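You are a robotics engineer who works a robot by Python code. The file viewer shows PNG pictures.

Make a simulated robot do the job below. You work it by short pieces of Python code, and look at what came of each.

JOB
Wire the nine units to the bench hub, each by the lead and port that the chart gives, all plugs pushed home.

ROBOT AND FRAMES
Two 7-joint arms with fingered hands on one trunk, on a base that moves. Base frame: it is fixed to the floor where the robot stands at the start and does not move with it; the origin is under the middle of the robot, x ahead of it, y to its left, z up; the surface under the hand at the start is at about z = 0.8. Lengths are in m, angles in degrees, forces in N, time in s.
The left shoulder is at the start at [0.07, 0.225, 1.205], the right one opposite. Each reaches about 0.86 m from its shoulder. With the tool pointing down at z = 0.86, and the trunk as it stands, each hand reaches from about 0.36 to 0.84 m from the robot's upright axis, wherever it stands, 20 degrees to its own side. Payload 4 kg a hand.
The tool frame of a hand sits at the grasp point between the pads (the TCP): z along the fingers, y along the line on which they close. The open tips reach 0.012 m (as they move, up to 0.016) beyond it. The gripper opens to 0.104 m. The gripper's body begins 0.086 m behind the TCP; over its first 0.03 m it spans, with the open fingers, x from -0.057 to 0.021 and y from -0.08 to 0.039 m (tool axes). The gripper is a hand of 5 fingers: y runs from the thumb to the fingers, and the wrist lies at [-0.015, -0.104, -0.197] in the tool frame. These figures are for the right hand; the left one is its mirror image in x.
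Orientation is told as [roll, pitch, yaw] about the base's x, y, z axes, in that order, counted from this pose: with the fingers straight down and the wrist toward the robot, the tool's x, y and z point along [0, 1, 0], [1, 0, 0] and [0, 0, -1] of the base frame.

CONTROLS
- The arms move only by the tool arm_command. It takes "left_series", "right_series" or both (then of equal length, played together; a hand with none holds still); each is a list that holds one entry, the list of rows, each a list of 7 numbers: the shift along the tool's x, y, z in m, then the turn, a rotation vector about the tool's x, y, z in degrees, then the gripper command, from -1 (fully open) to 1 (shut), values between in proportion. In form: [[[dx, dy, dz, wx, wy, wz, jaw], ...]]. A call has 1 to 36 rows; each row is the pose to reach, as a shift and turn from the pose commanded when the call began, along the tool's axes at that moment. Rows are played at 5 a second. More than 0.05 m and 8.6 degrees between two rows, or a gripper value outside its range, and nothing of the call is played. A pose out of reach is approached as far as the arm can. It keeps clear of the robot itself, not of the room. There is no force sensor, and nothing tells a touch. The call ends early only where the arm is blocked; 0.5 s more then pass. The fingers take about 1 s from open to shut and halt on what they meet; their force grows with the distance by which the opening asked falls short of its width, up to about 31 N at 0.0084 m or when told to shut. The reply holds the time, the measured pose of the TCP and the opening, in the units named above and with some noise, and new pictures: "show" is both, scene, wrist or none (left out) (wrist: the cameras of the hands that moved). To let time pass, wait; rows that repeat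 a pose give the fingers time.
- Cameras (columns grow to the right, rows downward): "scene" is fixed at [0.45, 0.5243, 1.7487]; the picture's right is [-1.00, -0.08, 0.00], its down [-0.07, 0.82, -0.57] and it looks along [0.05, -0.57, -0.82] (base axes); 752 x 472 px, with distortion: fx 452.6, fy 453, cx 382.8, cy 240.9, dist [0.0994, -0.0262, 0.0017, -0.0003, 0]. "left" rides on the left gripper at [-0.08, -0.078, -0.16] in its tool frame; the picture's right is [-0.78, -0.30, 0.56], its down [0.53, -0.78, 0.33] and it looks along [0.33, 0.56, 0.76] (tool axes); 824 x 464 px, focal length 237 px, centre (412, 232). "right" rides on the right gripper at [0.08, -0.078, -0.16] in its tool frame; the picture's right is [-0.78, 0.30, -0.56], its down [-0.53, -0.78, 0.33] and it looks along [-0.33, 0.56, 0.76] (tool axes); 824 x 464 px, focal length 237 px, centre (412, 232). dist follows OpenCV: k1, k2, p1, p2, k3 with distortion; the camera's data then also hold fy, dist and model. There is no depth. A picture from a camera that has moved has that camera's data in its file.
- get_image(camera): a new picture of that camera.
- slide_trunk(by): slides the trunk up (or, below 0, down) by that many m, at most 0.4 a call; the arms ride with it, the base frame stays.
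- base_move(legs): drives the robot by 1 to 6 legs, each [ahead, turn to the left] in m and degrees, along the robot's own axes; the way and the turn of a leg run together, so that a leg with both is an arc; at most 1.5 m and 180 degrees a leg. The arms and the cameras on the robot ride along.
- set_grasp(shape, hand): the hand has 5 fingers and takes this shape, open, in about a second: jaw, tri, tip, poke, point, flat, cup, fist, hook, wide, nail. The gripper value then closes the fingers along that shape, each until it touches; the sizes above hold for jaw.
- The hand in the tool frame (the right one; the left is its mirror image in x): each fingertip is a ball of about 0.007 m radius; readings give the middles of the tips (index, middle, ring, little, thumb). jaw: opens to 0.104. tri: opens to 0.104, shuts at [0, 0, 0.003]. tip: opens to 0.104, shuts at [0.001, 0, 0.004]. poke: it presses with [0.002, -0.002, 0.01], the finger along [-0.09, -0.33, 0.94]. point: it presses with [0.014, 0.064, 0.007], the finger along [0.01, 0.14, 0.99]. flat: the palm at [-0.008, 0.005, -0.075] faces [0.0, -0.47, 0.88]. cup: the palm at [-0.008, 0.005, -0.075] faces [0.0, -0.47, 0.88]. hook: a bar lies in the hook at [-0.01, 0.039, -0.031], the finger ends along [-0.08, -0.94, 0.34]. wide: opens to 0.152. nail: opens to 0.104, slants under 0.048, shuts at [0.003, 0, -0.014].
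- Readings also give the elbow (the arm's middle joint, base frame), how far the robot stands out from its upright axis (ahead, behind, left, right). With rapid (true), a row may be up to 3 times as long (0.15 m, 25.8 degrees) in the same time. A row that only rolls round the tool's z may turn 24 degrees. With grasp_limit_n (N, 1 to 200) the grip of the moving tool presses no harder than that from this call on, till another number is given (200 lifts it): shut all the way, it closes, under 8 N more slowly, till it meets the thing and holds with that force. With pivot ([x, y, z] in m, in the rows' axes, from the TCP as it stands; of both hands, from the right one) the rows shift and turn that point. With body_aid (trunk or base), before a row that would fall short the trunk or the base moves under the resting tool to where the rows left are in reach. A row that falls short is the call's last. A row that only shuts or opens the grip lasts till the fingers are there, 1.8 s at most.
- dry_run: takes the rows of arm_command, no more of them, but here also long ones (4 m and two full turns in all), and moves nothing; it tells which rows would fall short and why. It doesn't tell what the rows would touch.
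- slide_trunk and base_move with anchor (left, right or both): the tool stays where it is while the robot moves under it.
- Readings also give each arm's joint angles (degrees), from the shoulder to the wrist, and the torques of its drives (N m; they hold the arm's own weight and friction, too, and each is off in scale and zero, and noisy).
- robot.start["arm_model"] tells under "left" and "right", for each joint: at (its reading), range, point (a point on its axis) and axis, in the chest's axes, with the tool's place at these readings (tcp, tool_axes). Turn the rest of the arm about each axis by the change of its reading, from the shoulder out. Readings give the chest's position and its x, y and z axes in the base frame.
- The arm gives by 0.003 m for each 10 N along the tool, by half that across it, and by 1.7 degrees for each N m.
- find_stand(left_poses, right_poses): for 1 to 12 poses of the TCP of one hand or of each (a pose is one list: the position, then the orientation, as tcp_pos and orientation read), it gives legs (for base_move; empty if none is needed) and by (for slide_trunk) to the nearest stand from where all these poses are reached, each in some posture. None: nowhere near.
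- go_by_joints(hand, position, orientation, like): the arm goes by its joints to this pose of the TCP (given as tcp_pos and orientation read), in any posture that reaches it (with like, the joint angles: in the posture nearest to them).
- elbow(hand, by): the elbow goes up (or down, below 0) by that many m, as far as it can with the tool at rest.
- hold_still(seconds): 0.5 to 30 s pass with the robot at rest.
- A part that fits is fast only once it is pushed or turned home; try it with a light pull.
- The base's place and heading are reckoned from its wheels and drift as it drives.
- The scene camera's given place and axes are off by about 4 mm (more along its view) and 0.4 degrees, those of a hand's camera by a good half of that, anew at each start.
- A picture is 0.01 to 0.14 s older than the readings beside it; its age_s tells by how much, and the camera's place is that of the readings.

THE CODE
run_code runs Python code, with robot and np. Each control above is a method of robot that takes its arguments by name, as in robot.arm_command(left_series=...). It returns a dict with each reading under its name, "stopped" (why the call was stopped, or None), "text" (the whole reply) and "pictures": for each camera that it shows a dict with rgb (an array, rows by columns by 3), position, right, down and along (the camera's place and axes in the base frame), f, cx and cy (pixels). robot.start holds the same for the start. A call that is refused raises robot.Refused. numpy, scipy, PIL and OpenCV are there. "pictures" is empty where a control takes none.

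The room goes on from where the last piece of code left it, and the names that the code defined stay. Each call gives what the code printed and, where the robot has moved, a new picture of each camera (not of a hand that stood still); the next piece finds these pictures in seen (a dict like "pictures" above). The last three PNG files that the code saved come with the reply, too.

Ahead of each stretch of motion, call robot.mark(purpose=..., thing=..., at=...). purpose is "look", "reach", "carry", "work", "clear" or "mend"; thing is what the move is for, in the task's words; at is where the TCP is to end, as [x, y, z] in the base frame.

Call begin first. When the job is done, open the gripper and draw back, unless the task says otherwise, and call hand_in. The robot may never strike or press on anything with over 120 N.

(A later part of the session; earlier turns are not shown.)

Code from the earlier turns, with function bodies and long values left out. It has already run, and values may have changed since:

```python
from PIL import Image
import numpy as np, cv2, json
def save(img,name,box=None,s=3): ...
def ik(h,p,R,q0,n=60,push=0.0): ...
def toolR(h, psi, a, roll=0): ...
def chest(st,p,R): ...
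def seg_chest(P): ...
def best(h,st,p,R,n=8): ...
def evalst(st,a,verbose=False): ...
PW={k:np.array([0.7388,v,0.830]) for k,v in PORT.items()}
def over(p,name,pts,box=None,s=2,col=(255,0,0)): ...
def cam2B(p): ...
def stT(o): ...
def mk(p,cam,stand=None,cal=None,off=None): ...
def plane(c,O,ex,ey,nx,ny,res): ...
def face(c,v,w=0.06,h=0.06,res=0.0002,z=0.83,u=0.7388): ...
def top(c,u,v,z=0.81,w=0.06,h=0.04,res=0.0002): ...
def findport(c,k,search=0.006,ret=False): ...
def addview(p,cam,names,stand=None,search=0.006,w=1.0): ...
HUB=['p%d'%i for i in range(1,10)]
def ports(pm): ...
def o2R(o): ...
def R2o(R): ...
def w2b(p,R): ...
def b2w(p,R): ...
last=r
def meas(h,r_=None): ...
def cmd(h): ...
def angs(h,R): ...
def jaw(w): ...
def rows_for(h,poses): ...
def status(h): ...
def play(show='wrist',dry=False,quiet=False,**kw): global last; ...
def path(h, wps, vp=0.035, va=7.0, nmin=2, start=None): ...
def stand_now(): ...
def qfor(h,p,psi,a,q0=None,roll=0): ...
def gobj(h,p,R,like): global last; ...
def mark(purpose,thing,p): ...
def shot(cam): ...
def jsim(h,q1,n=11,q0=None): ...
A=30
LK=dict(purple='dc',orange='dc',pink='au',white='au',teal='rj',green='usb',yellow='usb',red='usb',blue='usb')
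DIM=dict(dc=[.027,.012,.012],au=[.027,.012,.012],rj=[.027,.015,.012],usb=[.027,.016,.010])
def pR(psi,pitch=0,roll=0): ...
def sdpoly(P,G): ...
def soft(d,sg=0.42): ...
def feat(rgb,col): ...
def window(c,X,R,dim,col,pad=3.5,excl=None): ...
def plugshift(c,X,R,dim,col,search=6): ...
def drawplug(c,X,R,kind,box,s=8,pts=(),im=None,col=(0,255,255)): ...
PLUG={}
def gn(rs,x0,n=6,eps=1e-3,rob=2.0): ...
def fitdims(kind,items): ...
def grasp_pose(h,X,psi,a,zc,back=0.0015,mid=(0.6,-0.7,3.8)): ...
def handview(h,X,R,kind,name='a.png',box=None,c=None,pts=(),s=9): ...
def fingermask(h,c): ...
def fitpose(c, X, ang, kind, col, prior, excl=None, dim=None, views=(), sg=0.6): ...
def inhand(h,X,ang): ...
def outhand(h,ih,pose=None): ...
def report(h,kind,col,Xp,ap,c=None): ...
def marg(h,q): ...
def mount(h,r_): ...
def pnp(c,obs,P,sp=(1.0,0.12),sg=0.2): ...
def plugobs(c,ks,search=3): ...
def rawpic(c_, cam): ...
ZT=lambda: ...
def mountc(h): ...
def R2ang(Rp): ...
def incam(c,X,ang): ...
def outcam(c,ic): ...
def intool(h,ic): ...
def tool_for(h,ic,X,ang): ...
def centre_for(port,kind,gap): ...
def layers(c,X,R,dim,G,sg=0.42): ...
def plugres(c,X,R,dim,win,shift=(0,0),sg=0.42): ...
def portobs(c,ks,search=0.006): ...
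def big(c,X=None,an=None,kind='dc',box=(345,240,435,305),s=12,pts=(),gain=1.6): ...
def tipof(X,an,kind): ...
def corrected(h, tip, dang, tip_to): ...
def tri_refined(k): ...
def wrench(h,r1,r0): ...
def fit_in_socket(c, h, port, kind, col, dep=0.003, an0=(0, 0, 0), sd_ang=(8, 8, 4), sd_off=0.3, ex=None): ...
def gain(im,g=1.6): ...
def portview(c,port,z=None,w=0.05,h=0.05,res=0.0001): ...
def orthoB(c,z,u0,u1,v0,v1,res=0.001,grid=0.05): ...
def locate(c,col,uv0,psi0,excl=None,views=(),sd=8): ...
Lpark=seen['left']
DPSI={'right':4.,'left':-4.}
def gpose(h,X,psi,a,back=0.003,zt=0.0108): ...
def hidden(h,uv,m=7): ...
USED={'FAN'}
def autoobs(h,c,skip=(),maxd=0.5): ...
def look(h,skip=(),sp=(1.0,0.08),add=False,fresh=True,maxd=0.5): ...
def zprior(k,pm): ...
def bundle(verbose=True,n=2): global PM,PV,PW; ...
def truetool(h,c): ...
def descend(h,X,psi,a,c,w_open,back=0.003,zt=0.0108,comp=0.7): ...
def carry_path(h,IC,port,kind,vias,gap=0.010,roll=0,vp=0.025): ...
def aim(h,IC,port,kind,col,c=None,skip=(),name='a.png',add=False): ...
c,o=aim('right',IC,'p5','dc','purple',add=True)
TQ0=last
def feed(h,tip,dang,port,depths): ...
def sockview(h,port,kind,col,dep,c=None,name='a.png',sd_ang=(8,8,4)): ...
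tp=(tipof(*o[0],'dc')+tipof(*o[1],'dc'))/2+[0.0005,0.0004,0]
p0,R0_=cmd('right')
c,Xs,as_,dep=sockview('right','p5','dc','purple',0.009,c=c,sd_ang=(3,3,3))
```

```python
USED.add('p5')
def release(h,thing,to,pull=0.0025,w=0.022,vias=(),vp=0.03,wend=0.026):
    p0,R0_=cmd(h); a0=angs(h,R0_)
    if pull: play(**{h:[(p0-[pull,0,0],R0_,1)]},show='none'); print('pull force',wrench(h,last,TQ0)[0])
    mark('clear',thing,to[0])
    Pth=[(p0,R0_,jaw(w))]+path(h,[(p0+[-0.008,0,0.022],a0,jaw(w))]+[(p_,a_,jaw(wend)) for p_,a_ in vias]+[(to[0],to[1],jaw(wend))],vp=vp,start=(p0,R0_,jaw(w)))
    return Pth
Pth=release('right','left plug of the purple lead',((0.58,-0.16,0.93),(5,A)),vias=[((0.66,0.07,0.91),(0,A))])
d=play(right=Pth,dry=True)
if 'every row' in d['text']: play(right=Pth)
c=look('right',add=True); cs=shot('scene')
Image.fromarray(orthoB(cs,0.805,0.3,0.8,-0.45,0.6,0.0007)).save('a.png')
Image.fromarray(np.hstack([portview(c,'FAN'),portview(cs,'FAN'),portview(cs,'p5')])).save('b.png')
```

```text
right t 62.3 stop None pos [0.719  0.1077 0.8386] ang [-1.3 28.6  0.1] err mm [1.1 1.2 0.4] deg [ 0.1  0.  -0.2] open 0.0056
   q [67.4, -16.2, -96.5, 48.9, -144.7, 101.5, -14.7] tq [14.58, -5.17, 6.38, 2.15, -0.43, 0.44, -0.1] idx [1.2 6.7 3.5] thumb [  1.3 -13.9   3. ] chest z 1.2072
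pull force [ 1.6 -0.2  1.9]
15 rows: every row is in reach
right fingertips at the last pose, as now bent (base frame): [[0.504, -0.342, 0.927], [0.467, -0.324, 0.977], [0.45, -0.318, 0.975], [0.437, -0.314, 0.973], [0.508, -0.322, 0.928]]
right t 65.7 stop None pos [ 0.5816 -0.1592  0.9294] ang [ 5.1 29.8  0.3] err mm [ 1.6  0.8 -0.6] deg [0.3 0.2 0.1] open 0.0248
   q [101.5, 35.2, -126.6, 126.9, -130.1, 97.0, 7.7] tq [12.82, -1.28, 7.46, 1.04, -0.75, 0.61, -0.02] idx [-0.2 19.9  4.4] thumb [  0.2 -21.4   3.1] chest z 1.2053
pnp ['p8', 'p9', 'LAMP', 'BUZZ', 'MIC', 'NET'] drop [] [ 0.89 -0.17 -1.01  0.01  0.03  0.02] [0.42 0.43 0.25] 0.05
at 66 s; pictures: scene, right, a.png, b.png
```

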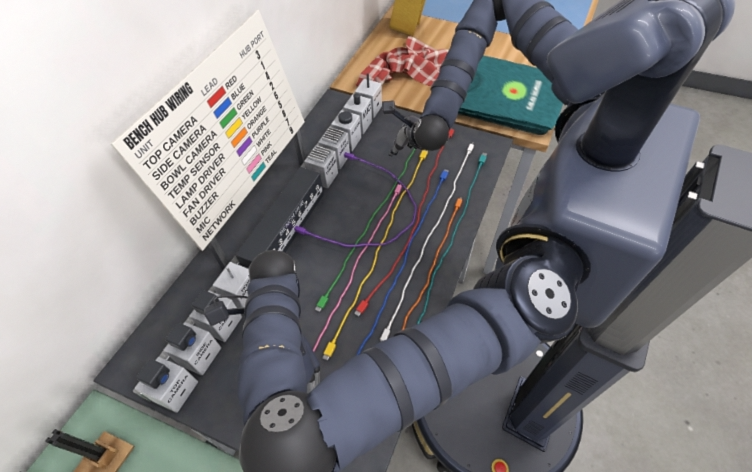

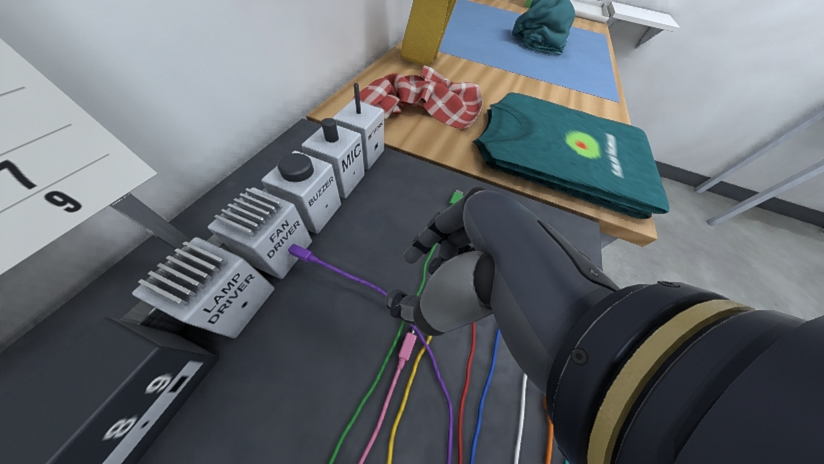

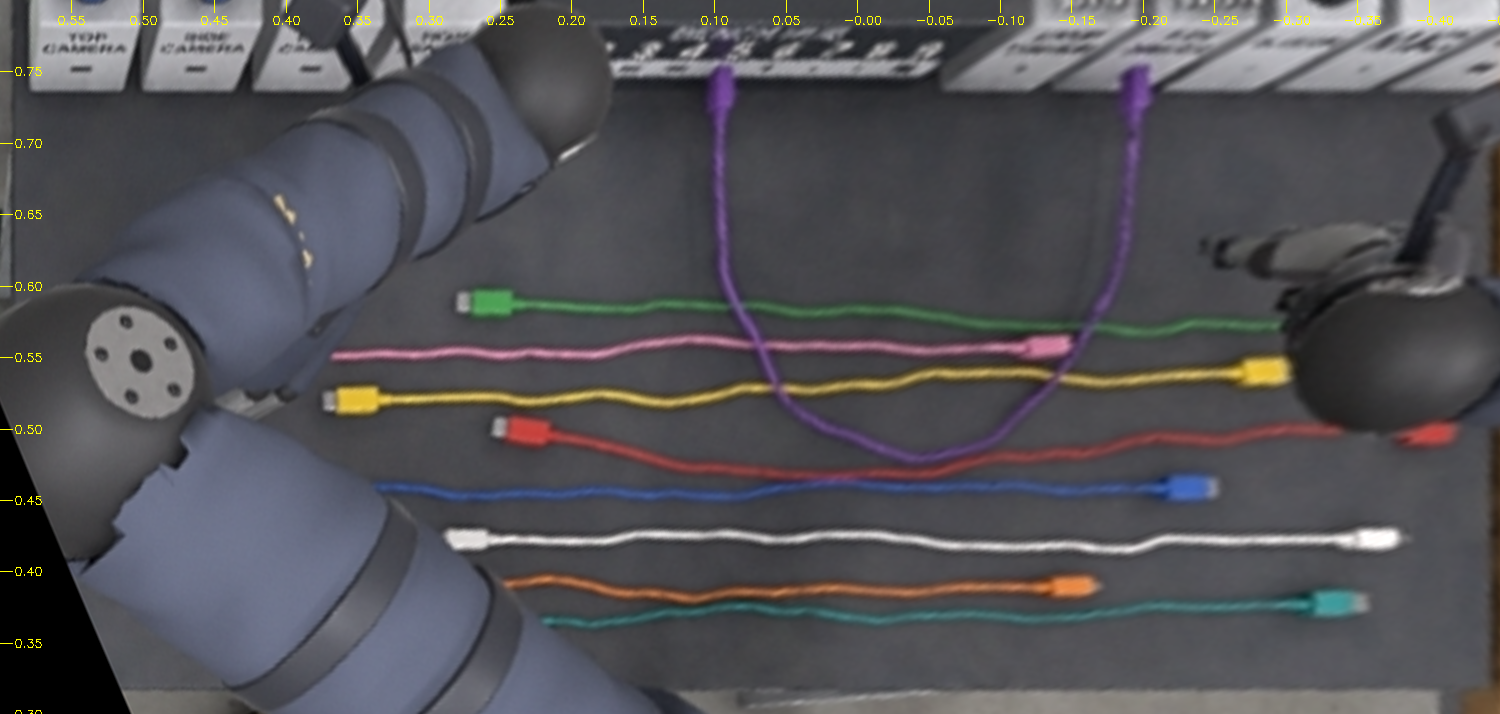

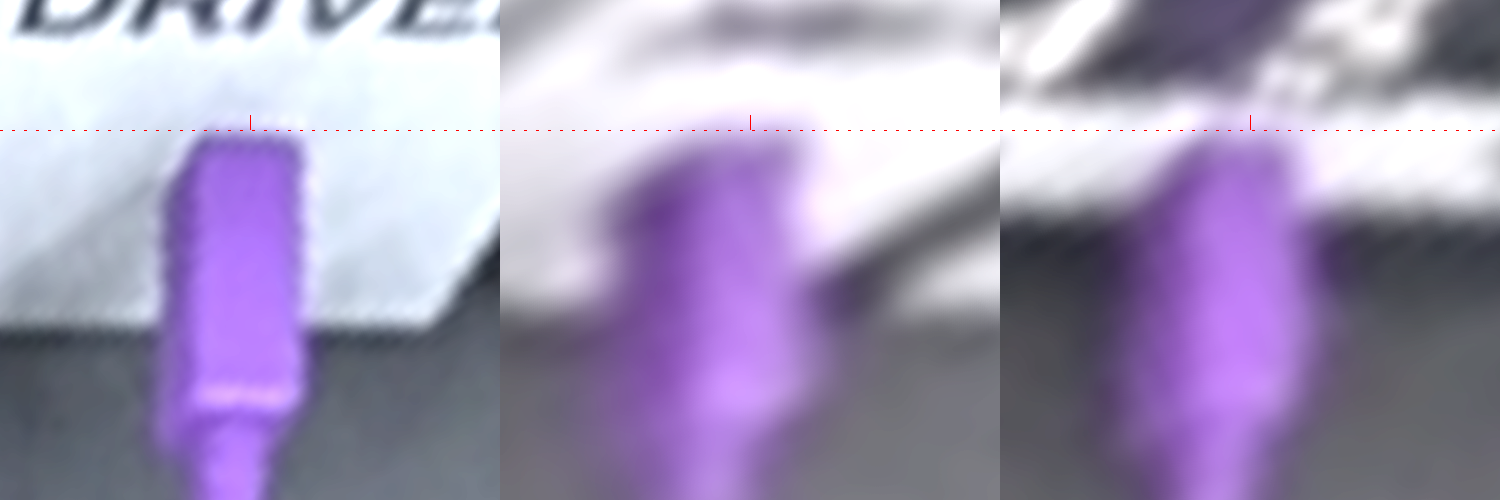

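```python
PLUG['redL']['moved']=True; DPSI.update(right=3.5,left=-3.5)
Xl,al=locate(cs,'green',(0.5875,0.2555),87.5)
g,ga=gpose('left',Xl,al[0],A); mark('reach','left plug of the green lead',g)
last=robot.set_grasp(shape='tip',hand='left')
Pth=path('left',[(g+[-0.01,0.05,0.08],(ga[0]-6,A),jaw(0.032)),(g+[0,0,0.025],ga,jaw(0.032))],vp=0.035)
d=play(left=Pth+[(g,toolR('left',*ga),jaw(0.032))],dry=True)
if 'every row' in d['text']:
    play(left=Pth)
    c=look('left',add=True,skip=('greenL',))
    Xl,al=locate(c,'green',Xl,al[0],fingermask('left',c)); handview('left',Xl,pR(*al),'usb',c=c); print('true-cmd',np.round((truetool('left',c)[0]-cmd('left')[0])*1e3,1))
```

```text
green [0.5872 0.2561 0.8047] 89.3 [0.4  0.21 0.91] 0.042
12 rows: every row is in reach
left fingertips at the last pose, as now bent (base frame): [[0.583, 0.07, 0.809], [0.633, 0.024, 0.843], [0.632, 0.005, 0.843], [0.631, -0.007, 0.842], [0.695, 0.038, 0.809]]
left t 69.3 stop None pos [0.5876 0.251  0.8352] ang [92.8 30.2 -0.2] err mm [-0.2  0.1 -0.4] deg [ 0.2 -0.2 -0.1] open 0.0315
   q [83.5, 14.3, -120.2, 65.8, -64.0, 101.3, 65.7] tq [18.17, 1.95, 6.94, 0.2, 0.19, 0.91, -0.08] idx [ 0.3 23.   4.4] thumb [  0.4 -23.9   2.6] chest z 1.2053
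pnp ['pinkL', 'yellowL', 'blueL', 'orangeL', 'tealL'] drop [] [-0.51  0.71 -0.27 -0.03 -0.12  0.14] [0.4  0.39 0.4 ] 0.2
green [0.5877 0.2561 0.8047] 88.8 [0.06 0.05 0.3 ] 0.084
tips [0.5646 0.2518 0.8312] [0.6115 0.2531 0.8328]
true-cmd [-1.6  0.6  0. ]
at 69 s; pictures: scene, left, a.png
```

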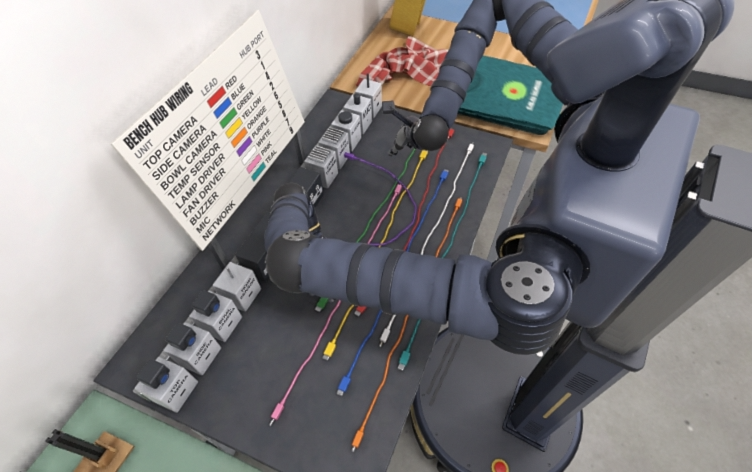

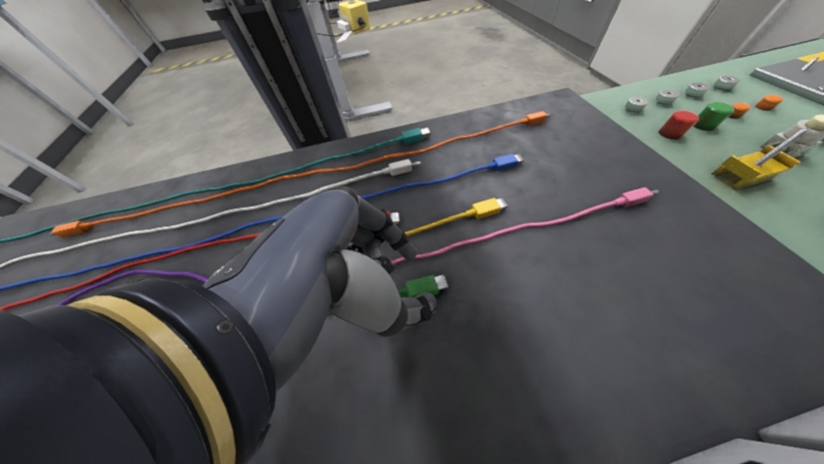

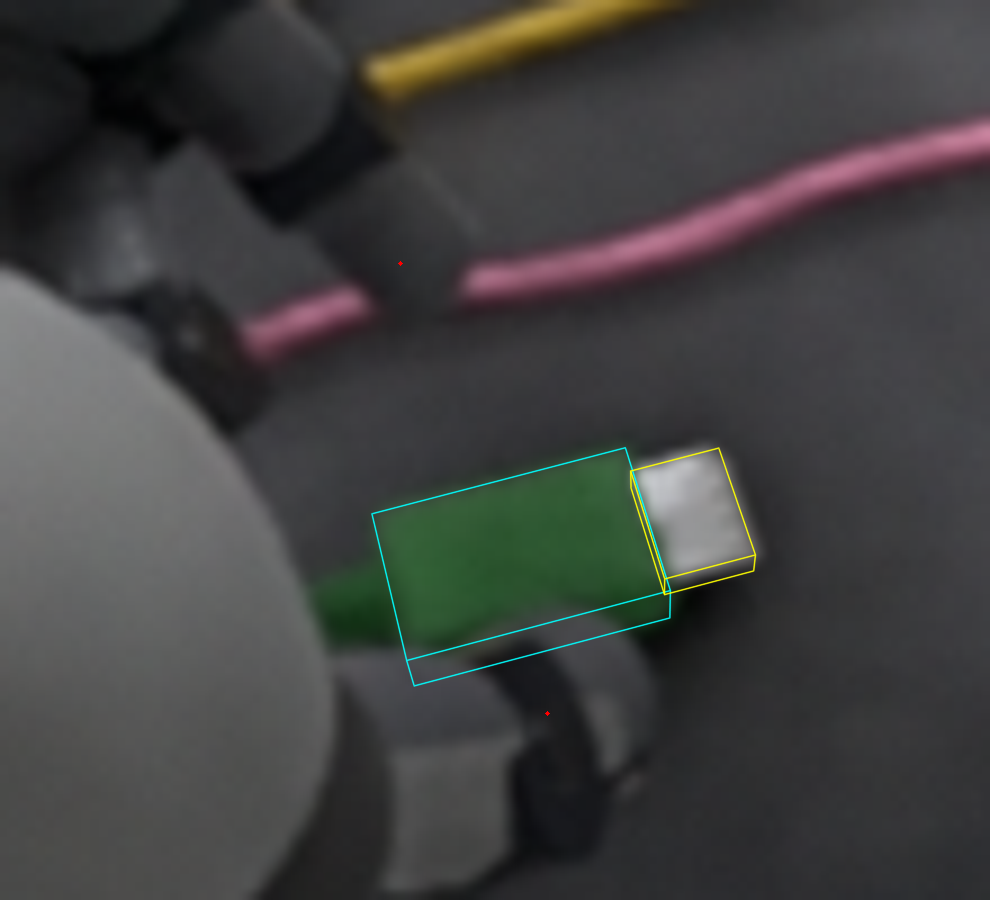

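```python
bundle(); c=look('left',fresh=False,skip=('greenL',)); Xl,al=locate(c,'green',Xl,al[0],fingermask('left',c)); PLUG['greenL']['moved']=True
def grab(h,col,X,an,c,w_open,F=13,zt=0.0114,back=0.003,a=None,shift=(0,0),skip=()):
    kind=LK[col]; a=a or A
    g,ga,Pth=descend(h,X+[shift[0],shift[1],0],an[0],a,c,w_open,back,zt); Rg=toolR(h,*ga)
    play(**{h:Pth+[(g,Rg,jaw(w_open)),(g,Rg,jaw(DIM[kind][1]+0.005)),(g,Rg,1.0),(g,Rg,1.0)]},grasp_limit_n=F)
    c=look(h,skip=skip); c,o=report(h,kind,col,X,an,c); IC=incam(c,*o[0])
    print('in tool',np.round(intool(h,IC)[0]*1e3,1),'true-cmd',np.round((truetool(h,c)[0]-cmd(h)[0])*1e3,1))
    box=(345,240,435,305) if h=='right' else (389,240,479,305)
    Image.fromarray(np.vstack([big(c,box=box,s=10),big(c,*o[0],kind,box=box,s=10)])).save('a.png')
    return c,o,IC,g,ga
c,o,IC,g,ga=grab('left','green',Xl,al,c,0.030)
```

```text
13 right 1 9 rms 0.04 max TEMP 0.08 [-0.23  0.09  1.   -0.01  0.01 -0.06]
14 right 1 8 rms 0.13 max p8 0.26 [ 0.77 -0.06  0.33 -0.03 -0.01  0.04]
15 right 1 6 rms 0.05 max MIC 0.12 [ 0.56 -0.11 -0.96  0.02  0.02  0.01]
16 left 1 5 rms 0.08 max tealL 0.14 [-0.31  0.49 -0.11 -0.01 -0.04  0.04]
{'scene': [0.53, 2.46, -0.73, -0.13, -0.6, 0.09], 'left': [0.22, 1.07, -1.88, 0.01, 0.45, -0.15], 'right': [0.54, 0.3, -1.04, -0.09, 0.07, -0.15]} {0: [0.0, 0.0, 0.0], 1: [-1.36, 0.0, -0.26]} [738.23, 831.14, 109.93, 31.07, 311.47, -93.49, 78.19, -0.47]
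pnp ['pinkL', 'yellowL', 'blueL', 'orangeL', 'tealL'] drop [] [-0.34  0.53 -0.17 -0.   -0.04  0.06] [0.38 0.38 0.38] 0.07
green [0.5876 0.2561 0.805 ] 88.8 [0.06 0.05 0.3 ] 0.088
left t 72.1 stop None pos [0.5895 0.251  0.8129] ang [92.3 29.9  0. ] err mm [0.  0.8 1.4] deg [-0.1 -0.   0.1] open 0.0178
   q [80.7, 12.6, -120.7, 61.9, -65.4, 100.2, 63.4] tq [18.88, 0.88, 5.92, 0.39, -0.04, 0.85, -0.13] idx [-2.1 13.3  2.9] thumb [ -0.8 -13.    1.5] chest z 1.2053
pnp ['pinkL', 'yellowL', 'blueL', 'orangeL', 'tealL'] drop [] [ 0.17  1.06  0.6  -0.05 -0.06  0.08] [0.36 0.36 0.36] 0.08
pred [0.5876 0.2561 0.805 ] [88.8 -0.  -0. ]
   [0.5878 0.2562 0.805 ] [88.0, 0.0, -0.0] [0.1 0.1 0.  0.4 0.  0. ] 0.063
   [0.5876 0.2562 0.8044] [88.8, 0.8, -0.0] [0.1 0.  0.2 0.  0.8 0. ] 0.063
   [0.5876 0.2564 0.8046] [87.0, 3.1, -4.7] [0.1 0.5 1.1 0.5 1.2 2.2] 0.059
in tool [-1.  -0.   8.3] true-cmd [-1.5  0.9  0.2]
at 72 s; pictures: scene, left, a.png
```

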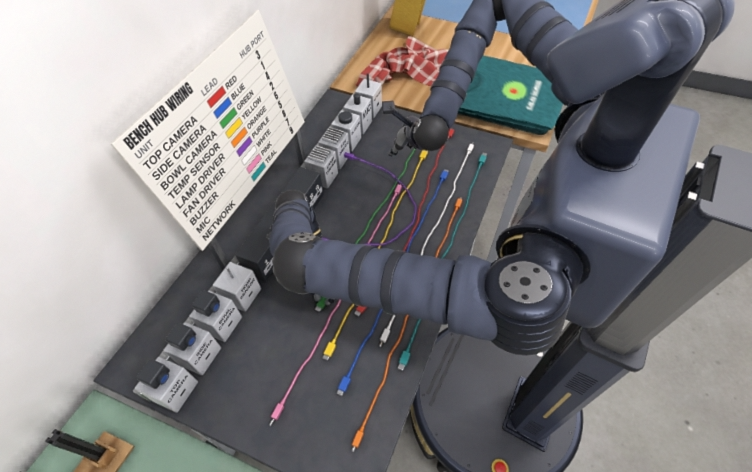

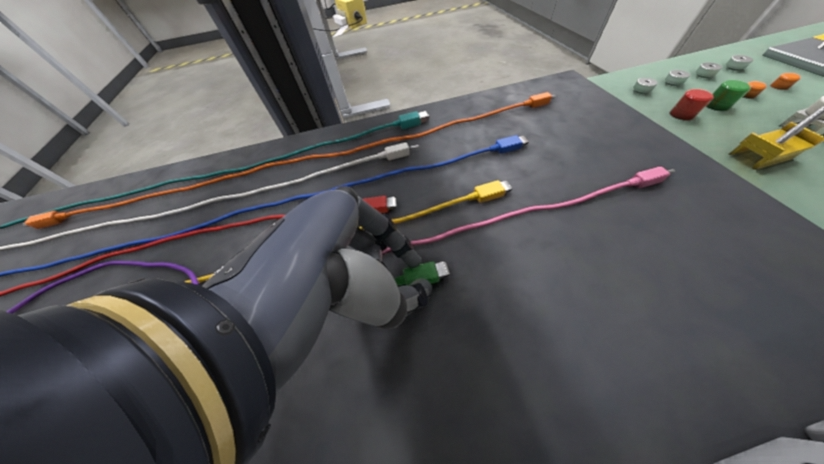

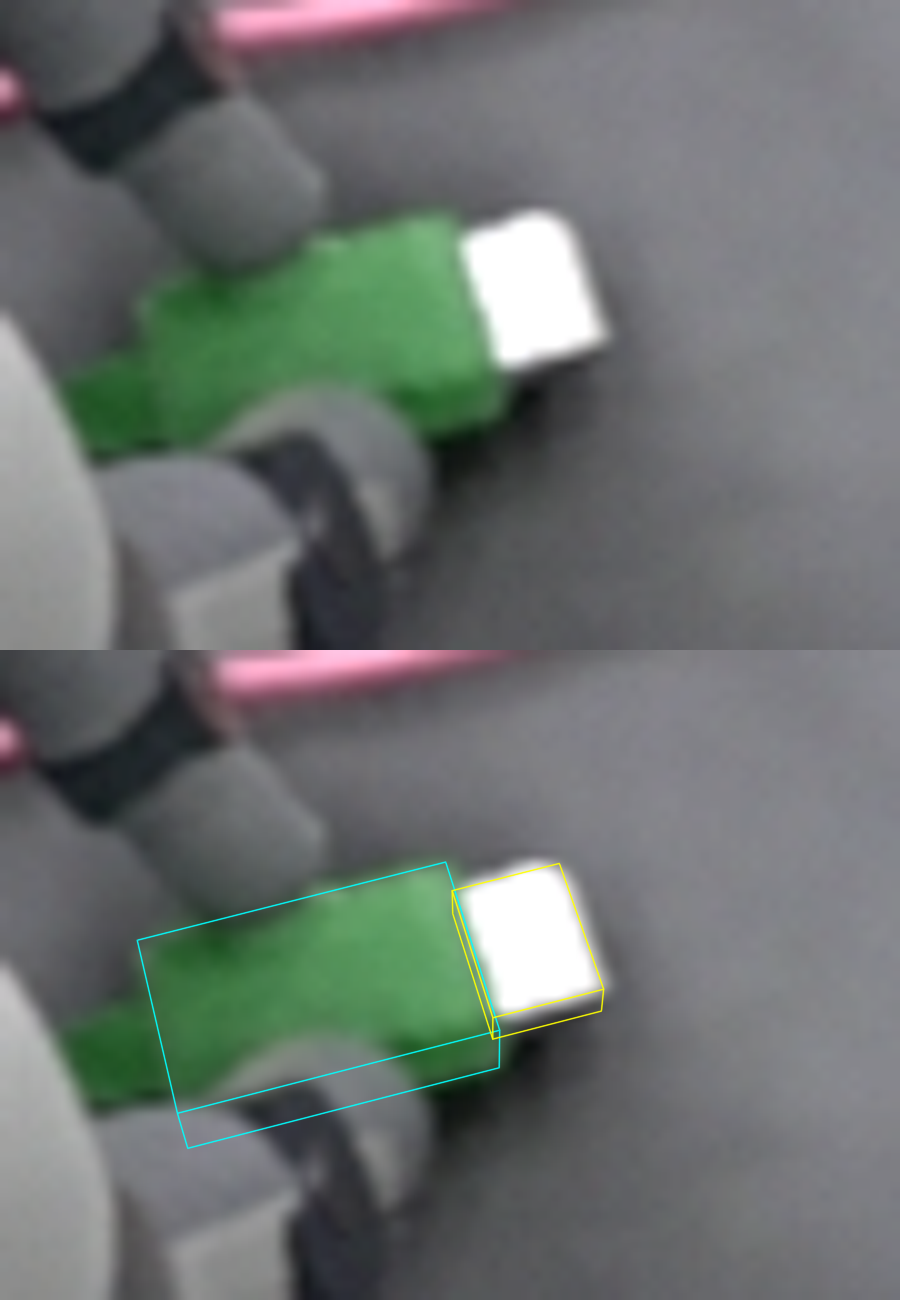

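```python
Xl,al=locate(c,'yellow',PLUG['yellowL']['X'],90)
Xgreen=o[0]
g2,ga2=gpose('left',Xl,al[0],A); mark('reach','left plug of the yellow lead',g2)
Rg=toolR('left',*ga)
Pth=[(g+[0,0,0.001],Rg,jaw(0.030))]+path('left',[(g+[-0.003,0.004,0.025],ga,jaw(0.03)),(g2+[0.012,-0.02,0.04],ga2,jaw(0.03)),(g2+[0,0,0.025],ga2,jaw(0.030))],vp=0.025,start=(g,Rg,jaw(0.03)))
def hover(h,col,Pth,X,an,skip=(),add=False):
    g_=Pth[-1][0]-[0,0,0.025]
    d=play(**{h:Pth+[(g_,Pth[-1][1],Pth[-1][2])]},dry=True)
    if 'every row' not in d['text']: return None,X,an
    play(**{h:Pth}); c=look(h,add=add,skip=skip)
    X,an=locate(c,col,X,an[0],fingermask(h,c)); handview(h,X,pR(*an),LK[col],c=c); print('true-cmd',np.round((truetool(h,c)[0]-cmd(h)[0])*1e3,1)); return c,X,an
PLUG['yellowL']['moved']=True
c,Xl,al=hover('left','yellow',Pth,Xl,al)
```

```text
yellow [0.5198 0.3498 0.805 ] 90.0 [0.08 0.06 0.36] 0.086
10 rows: every row is in reach
left fingertips at the last pose, as now bent (base frame): [[0.592, 0.17, 0.809], [0.598, 0.127, 0.857], [0.596, 0.11, 0.854], [0.594, 0.097, 0.853], [0.617, 0.162, 0.81]]
left t 74.4 stop None pos [0.5214 0.3462 0.8366] ang [93.3 30.2  0.1] err mm [0.9 1.5 0.7] deg [ 0.2  0.1 -0.1] open 0.0274
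   q [88.3, 32.9, -125.2, 90.9, -68.4, 94.5, 70.9] tq [16.35, 1.16, 7.61, 1.71, 0.23, 0.9, 0.01] idx [-1.8 21.8  3.8] thumb [ -0.2 -22.7   3.1] chest z 1.2018
pnp ['pinkL', 'blueL', 'orangeL'] drop [] [ 1.11  1.01  0.45 -0.01  0.03  0.04] [0.39 0.36 0.37] 0.06
yellow [0.5197 0.35   0.805 ] 91.8 [0.06 0.06 0.31] 0.071
tips [0.4994 0.3484 0.8343] [0.544  0.3492 0.834 ]
true-cmd [-0.8  2.4 -0. ]
at 74 s; pictures: scene, left, a.png
```

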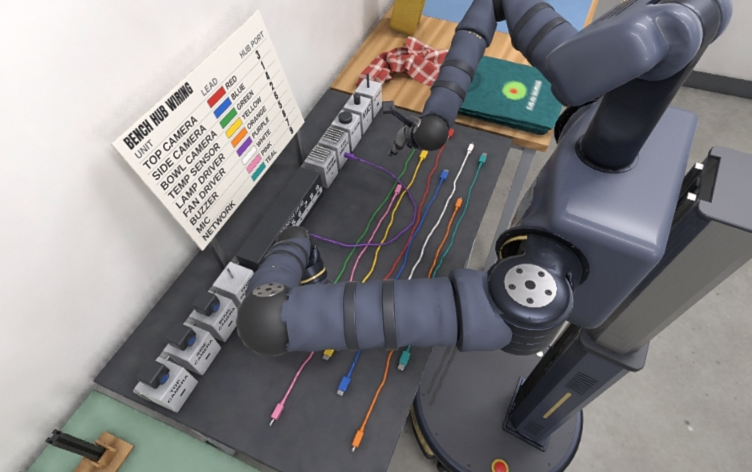

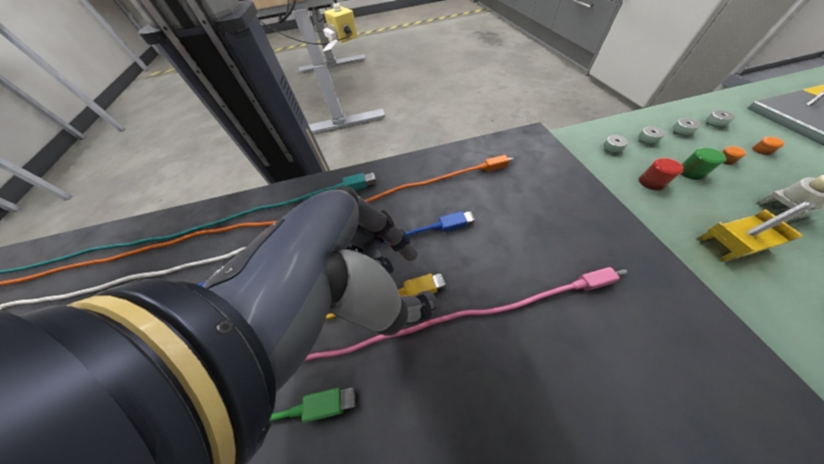

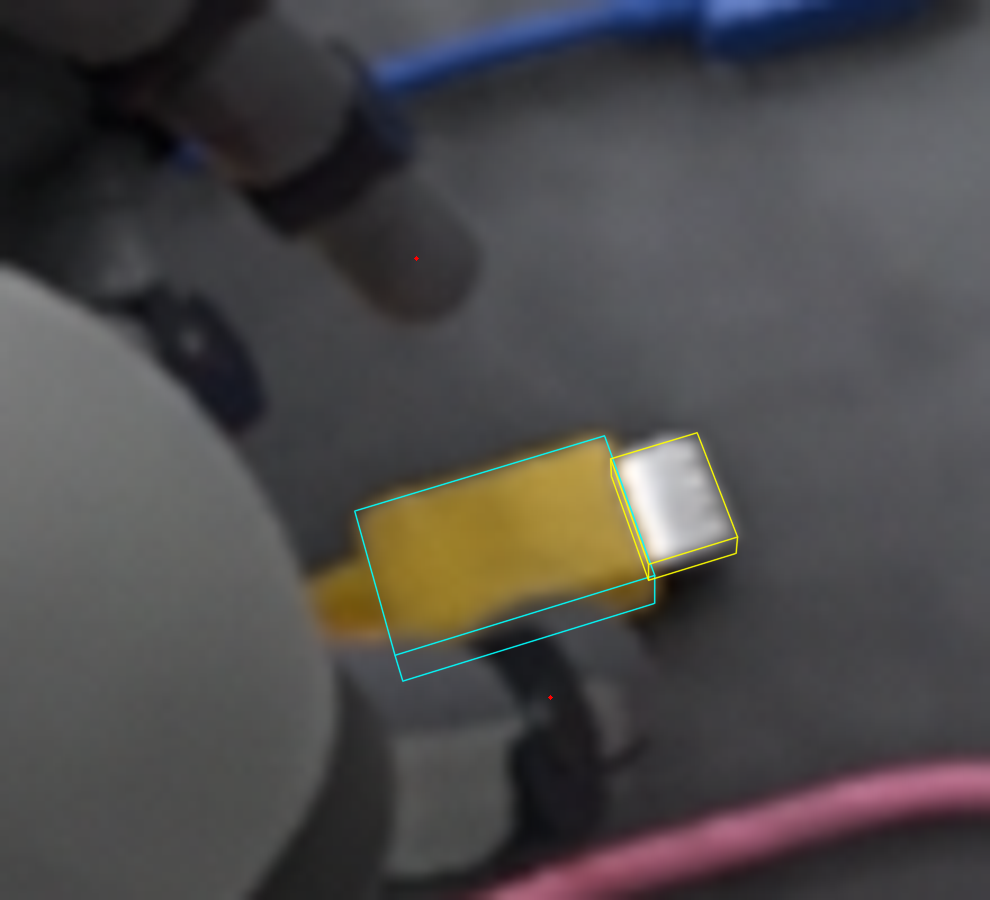

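```python
PLUG['greenL']['X']=locate(c,'green',Xgreen[0],88)[0]
c,o,IC,g,ga=grab('left','yellow',Xl,al,c,0.026)
```

```text
green [0.5874 0.2575 0.805 ] 87.3 [0.05 0.02 0.14] 0.058
left t 76.9 stop None pos [0.5204 0.3429 0.8129] ang [94.9 30.2  0.2] err mm [-0.8 -0.3  1.4] deg [ 0.2  0.2 -0.3] open 0.017
   q [85.1, 31.4, -125.3, 87.2, -68.7, 92.7, 70.5] tq [16.59, 2.6, 6.68, 1.84, 0.13, 0.91, -0.12] idx [-1.3 13.1  2.6] thumb [ -1.1 -14.4   2.2] chest z 1.2018
pnp ['pinkL', 'blueL', 'orangeL', 'tealL'] drop [] [-1.04 -1.3   0.66  0.07 -0.09  0.05] [0.38 0.33 0.24] 0.14
pred [0.5197 0.35   0.805 ] [91.8  0.  -0. ]
   [0.5206 0.3498 0.805 ] [91.2, 0.0, -0.0] [0.1 0.1 0.  0.4 0.  0. ] 0.072
   [0.5197 0.35   0.8036] [91.8, -5.0, -0.0] [0.1 0.  0.2 0.  0.8 0. ] 0.068
   [0.5222 0.3497 0.8082] [90.2, 4.5, -2.7] [0.1 0.5 1.1 0.5 1.3 1.4] 0.065
in tool [-1.5 -1.1  9.3] true-cmd [-1.1  0.6  0.8]
at 77 s; pictures: scene, left, a.png
```

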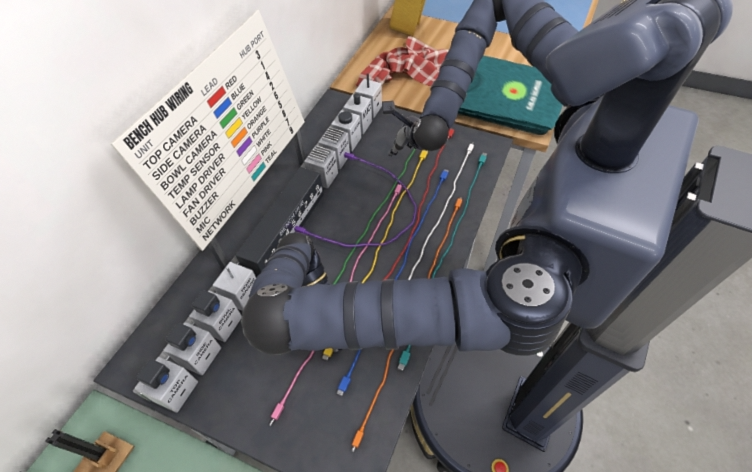

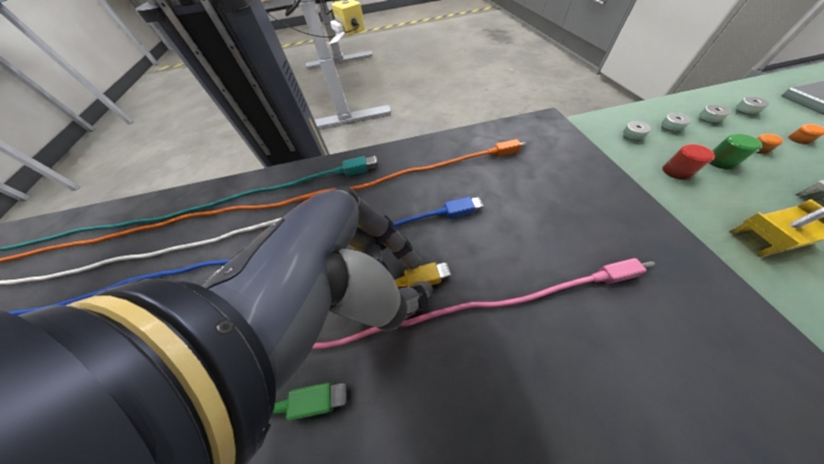

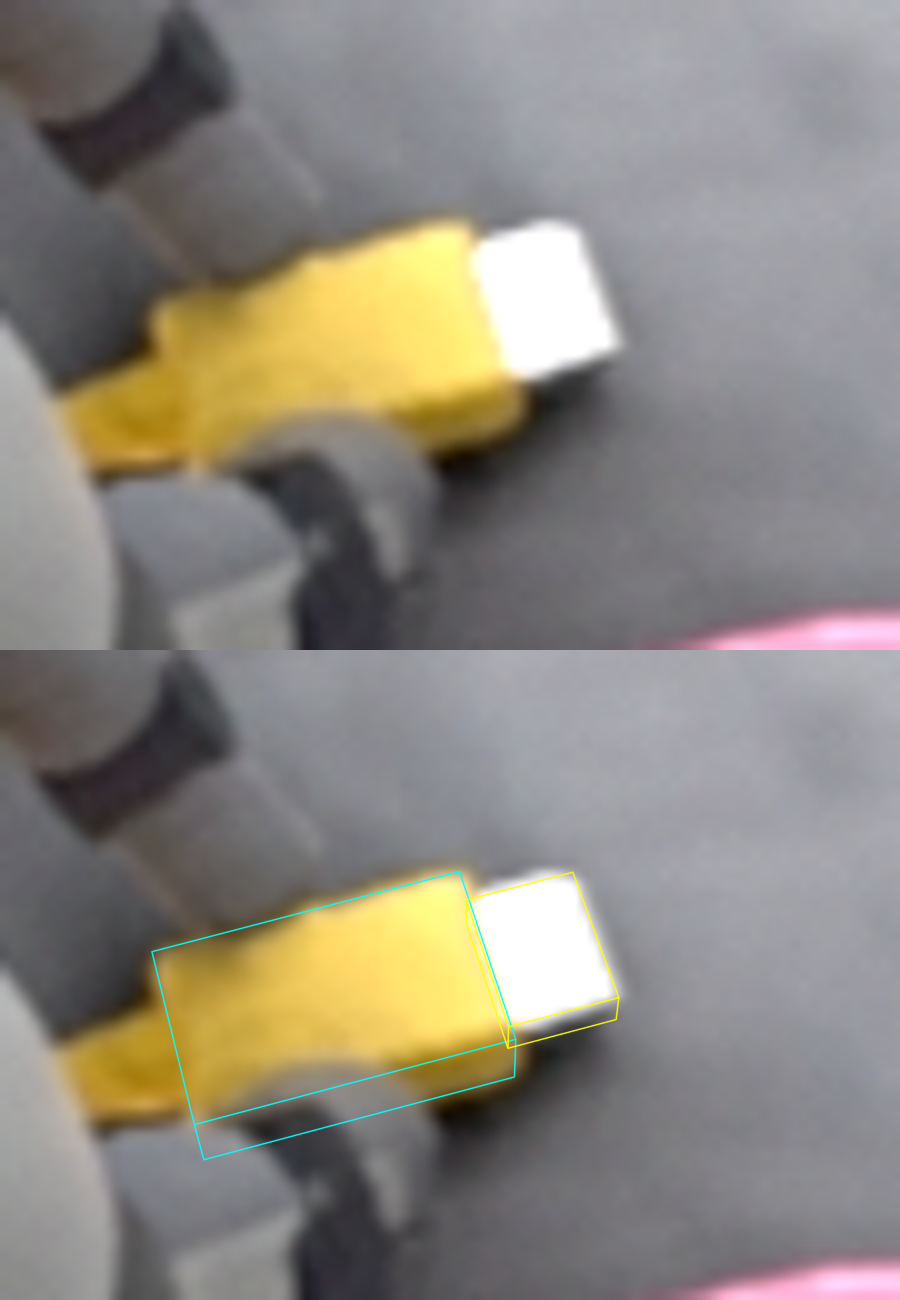

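```python
mark('carry','left plug of the yellow lead',PW['TEMP']-[0.036,0,-0.006])
IC_y=IC
P1=path('left',[(g+[0,0.01,0.025],ga,1),((0.52,0.52,0.90),(88,38),1),((0.52,0.725,1.0),(72,42),1)],vp=0.035)
d=play(left=P1,dry=True)
if 'every row' in d['text']:
    play(left=P1)
    c=look('left'); Xp,ap=outcam(c,IC); c,o=report('left','usb','yellow',Xp,ap,c)
    Image.fromarray(big(c,Xp,ap,'usb',box=(389,240,479,305),s=10)).save('a.png')
    cs=shot('scene'); Image.fromarray(orthoB(cs,0.805,0.3,0.8,-0.45,0.6,0.0007)).save('b.png')
```

```text
14 rows: every row is in reach
left fingertips at the last pose, as now bent (base frame): [[0.714, 0.535, 0.998], [0.7, 0.487, 1.037], [0.692, 0.471, 1.031], [0.685, 0.462, 1.027], [0.735, 0.518, 0.999]]
left t 80.2 stop None pos [0.5208 0.7267 1.0003] ang [71.9 41.5 -0.1] err mm [0.8 1.7 0.3] deg [-0.5  0.1 -0.1] open 0.0
   q [121.5, 83.3, -136.7, 99.1, -123.9, 115.4, 12.4] tq [8.95, -9.61, 8.31, 1.85, -0.66, 0.9, 0.01] idx [-0.6  5.9  5. ] thumb [-0.5 -6.2  4.2] chest z 1.2057
pred [0.5233 0.7348 0.9941] [68.1 11.5  0.5]
   [0.5214 0.7328 0.9941] [35.1, 11.5, 0.5] [0.2 0.1 0.  1.1 0.  0. ] 0.274
   [0.5223 0.7323 0.996 ] [68.1, -42.0, 0.5] [0.2 0.  0.3 0.  0.5 0. ] 0.142
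   [0.5192 0.7299 0.992 ] [59.4, 9.0, -38.2] [1.4 2.2 4.3 3.1 3.9 1.2] 0.079
at 80 s; pictures: scene, left, a.png, b.png
```

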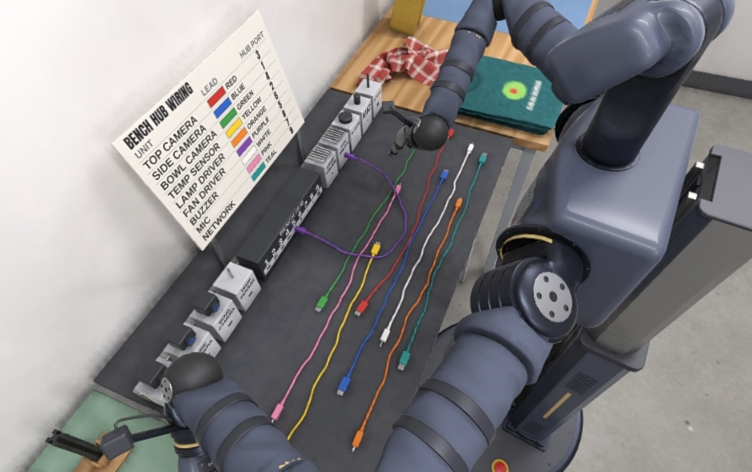

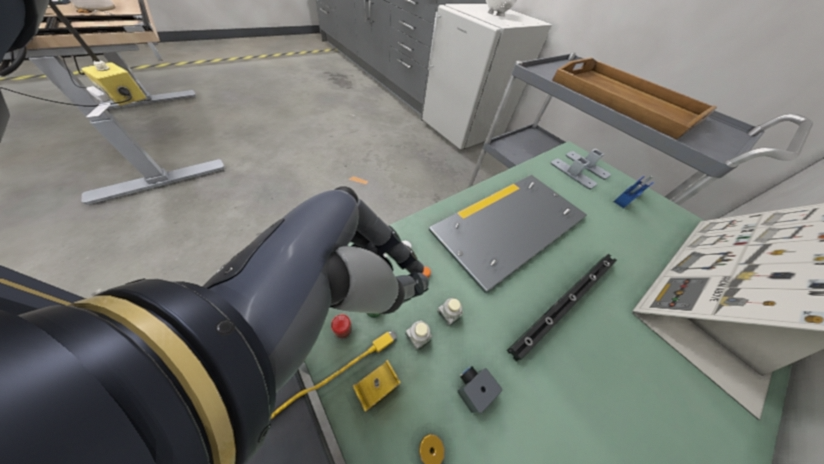

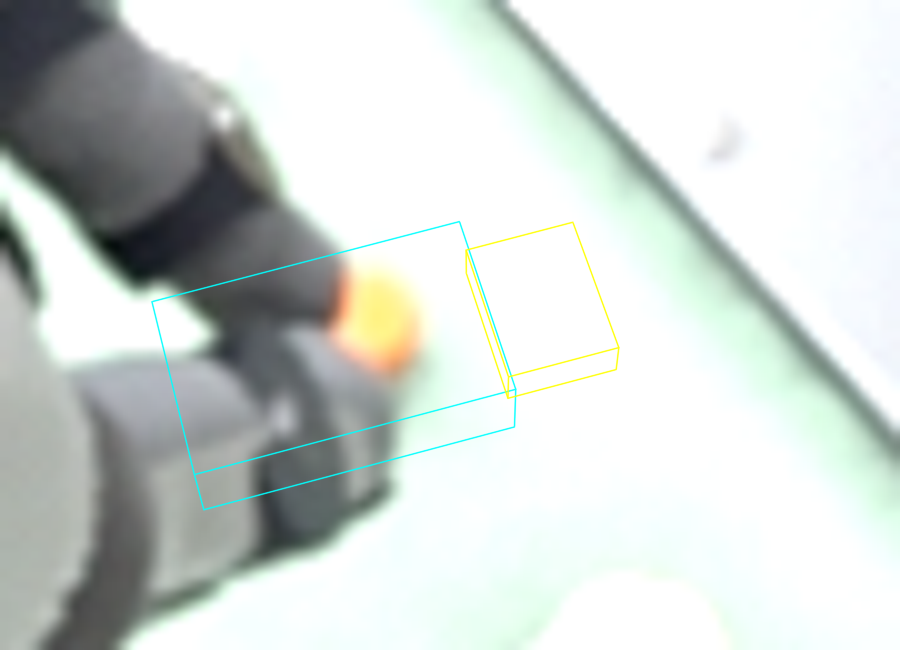

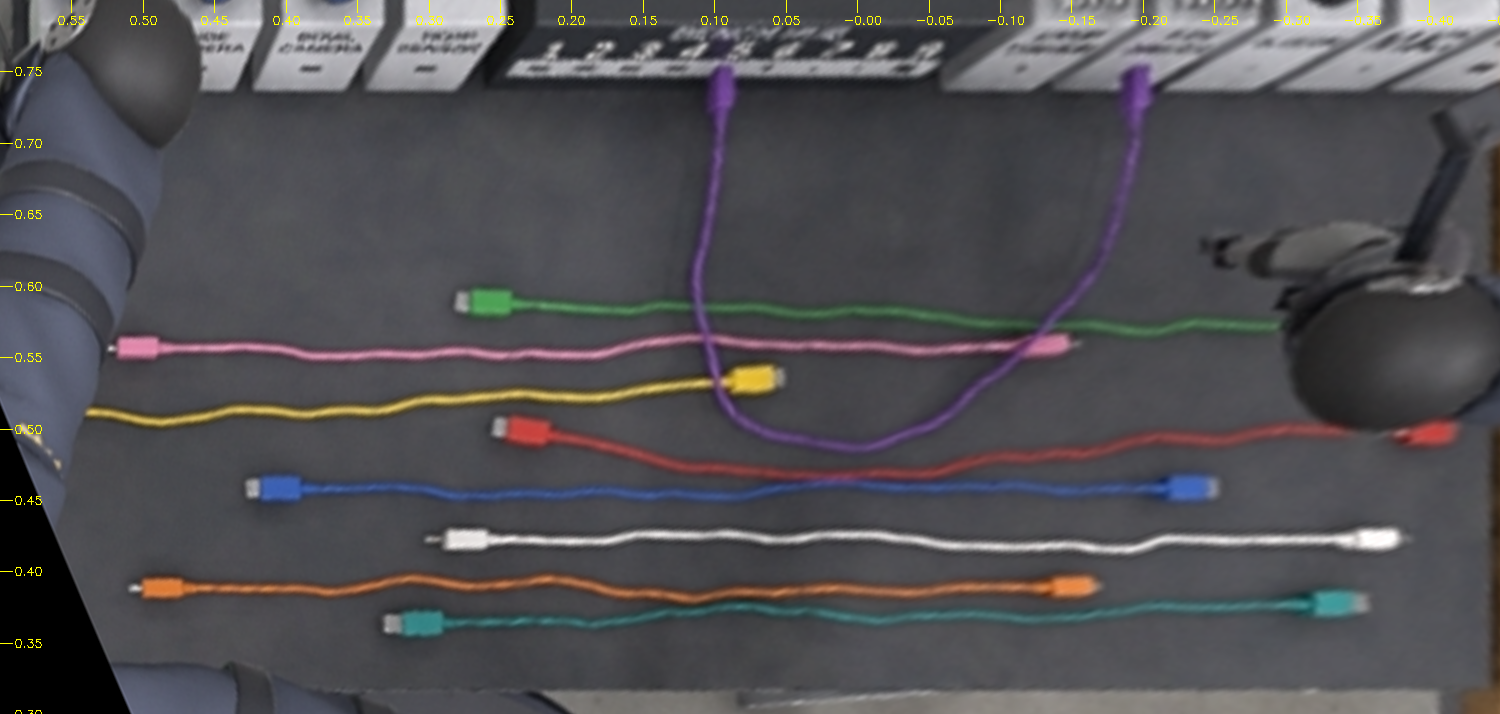

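```python
c=look('left',fresh=False); cp=mk(Lpark,'left')
a_=orthoB(cp,0.80,0.3,0.85,0.45,1.0,0.0007); b_=orthoB(c,0.80,0.3,0.85,0.45,1.0,0.0007)
Image.fromarray(np.hstack([a_,b_])).save('a.png')
save(c['rgb'],'b.png',(270,240,510,464),5)
```

```text
at 80 s; pictures: a.png, b.png
```

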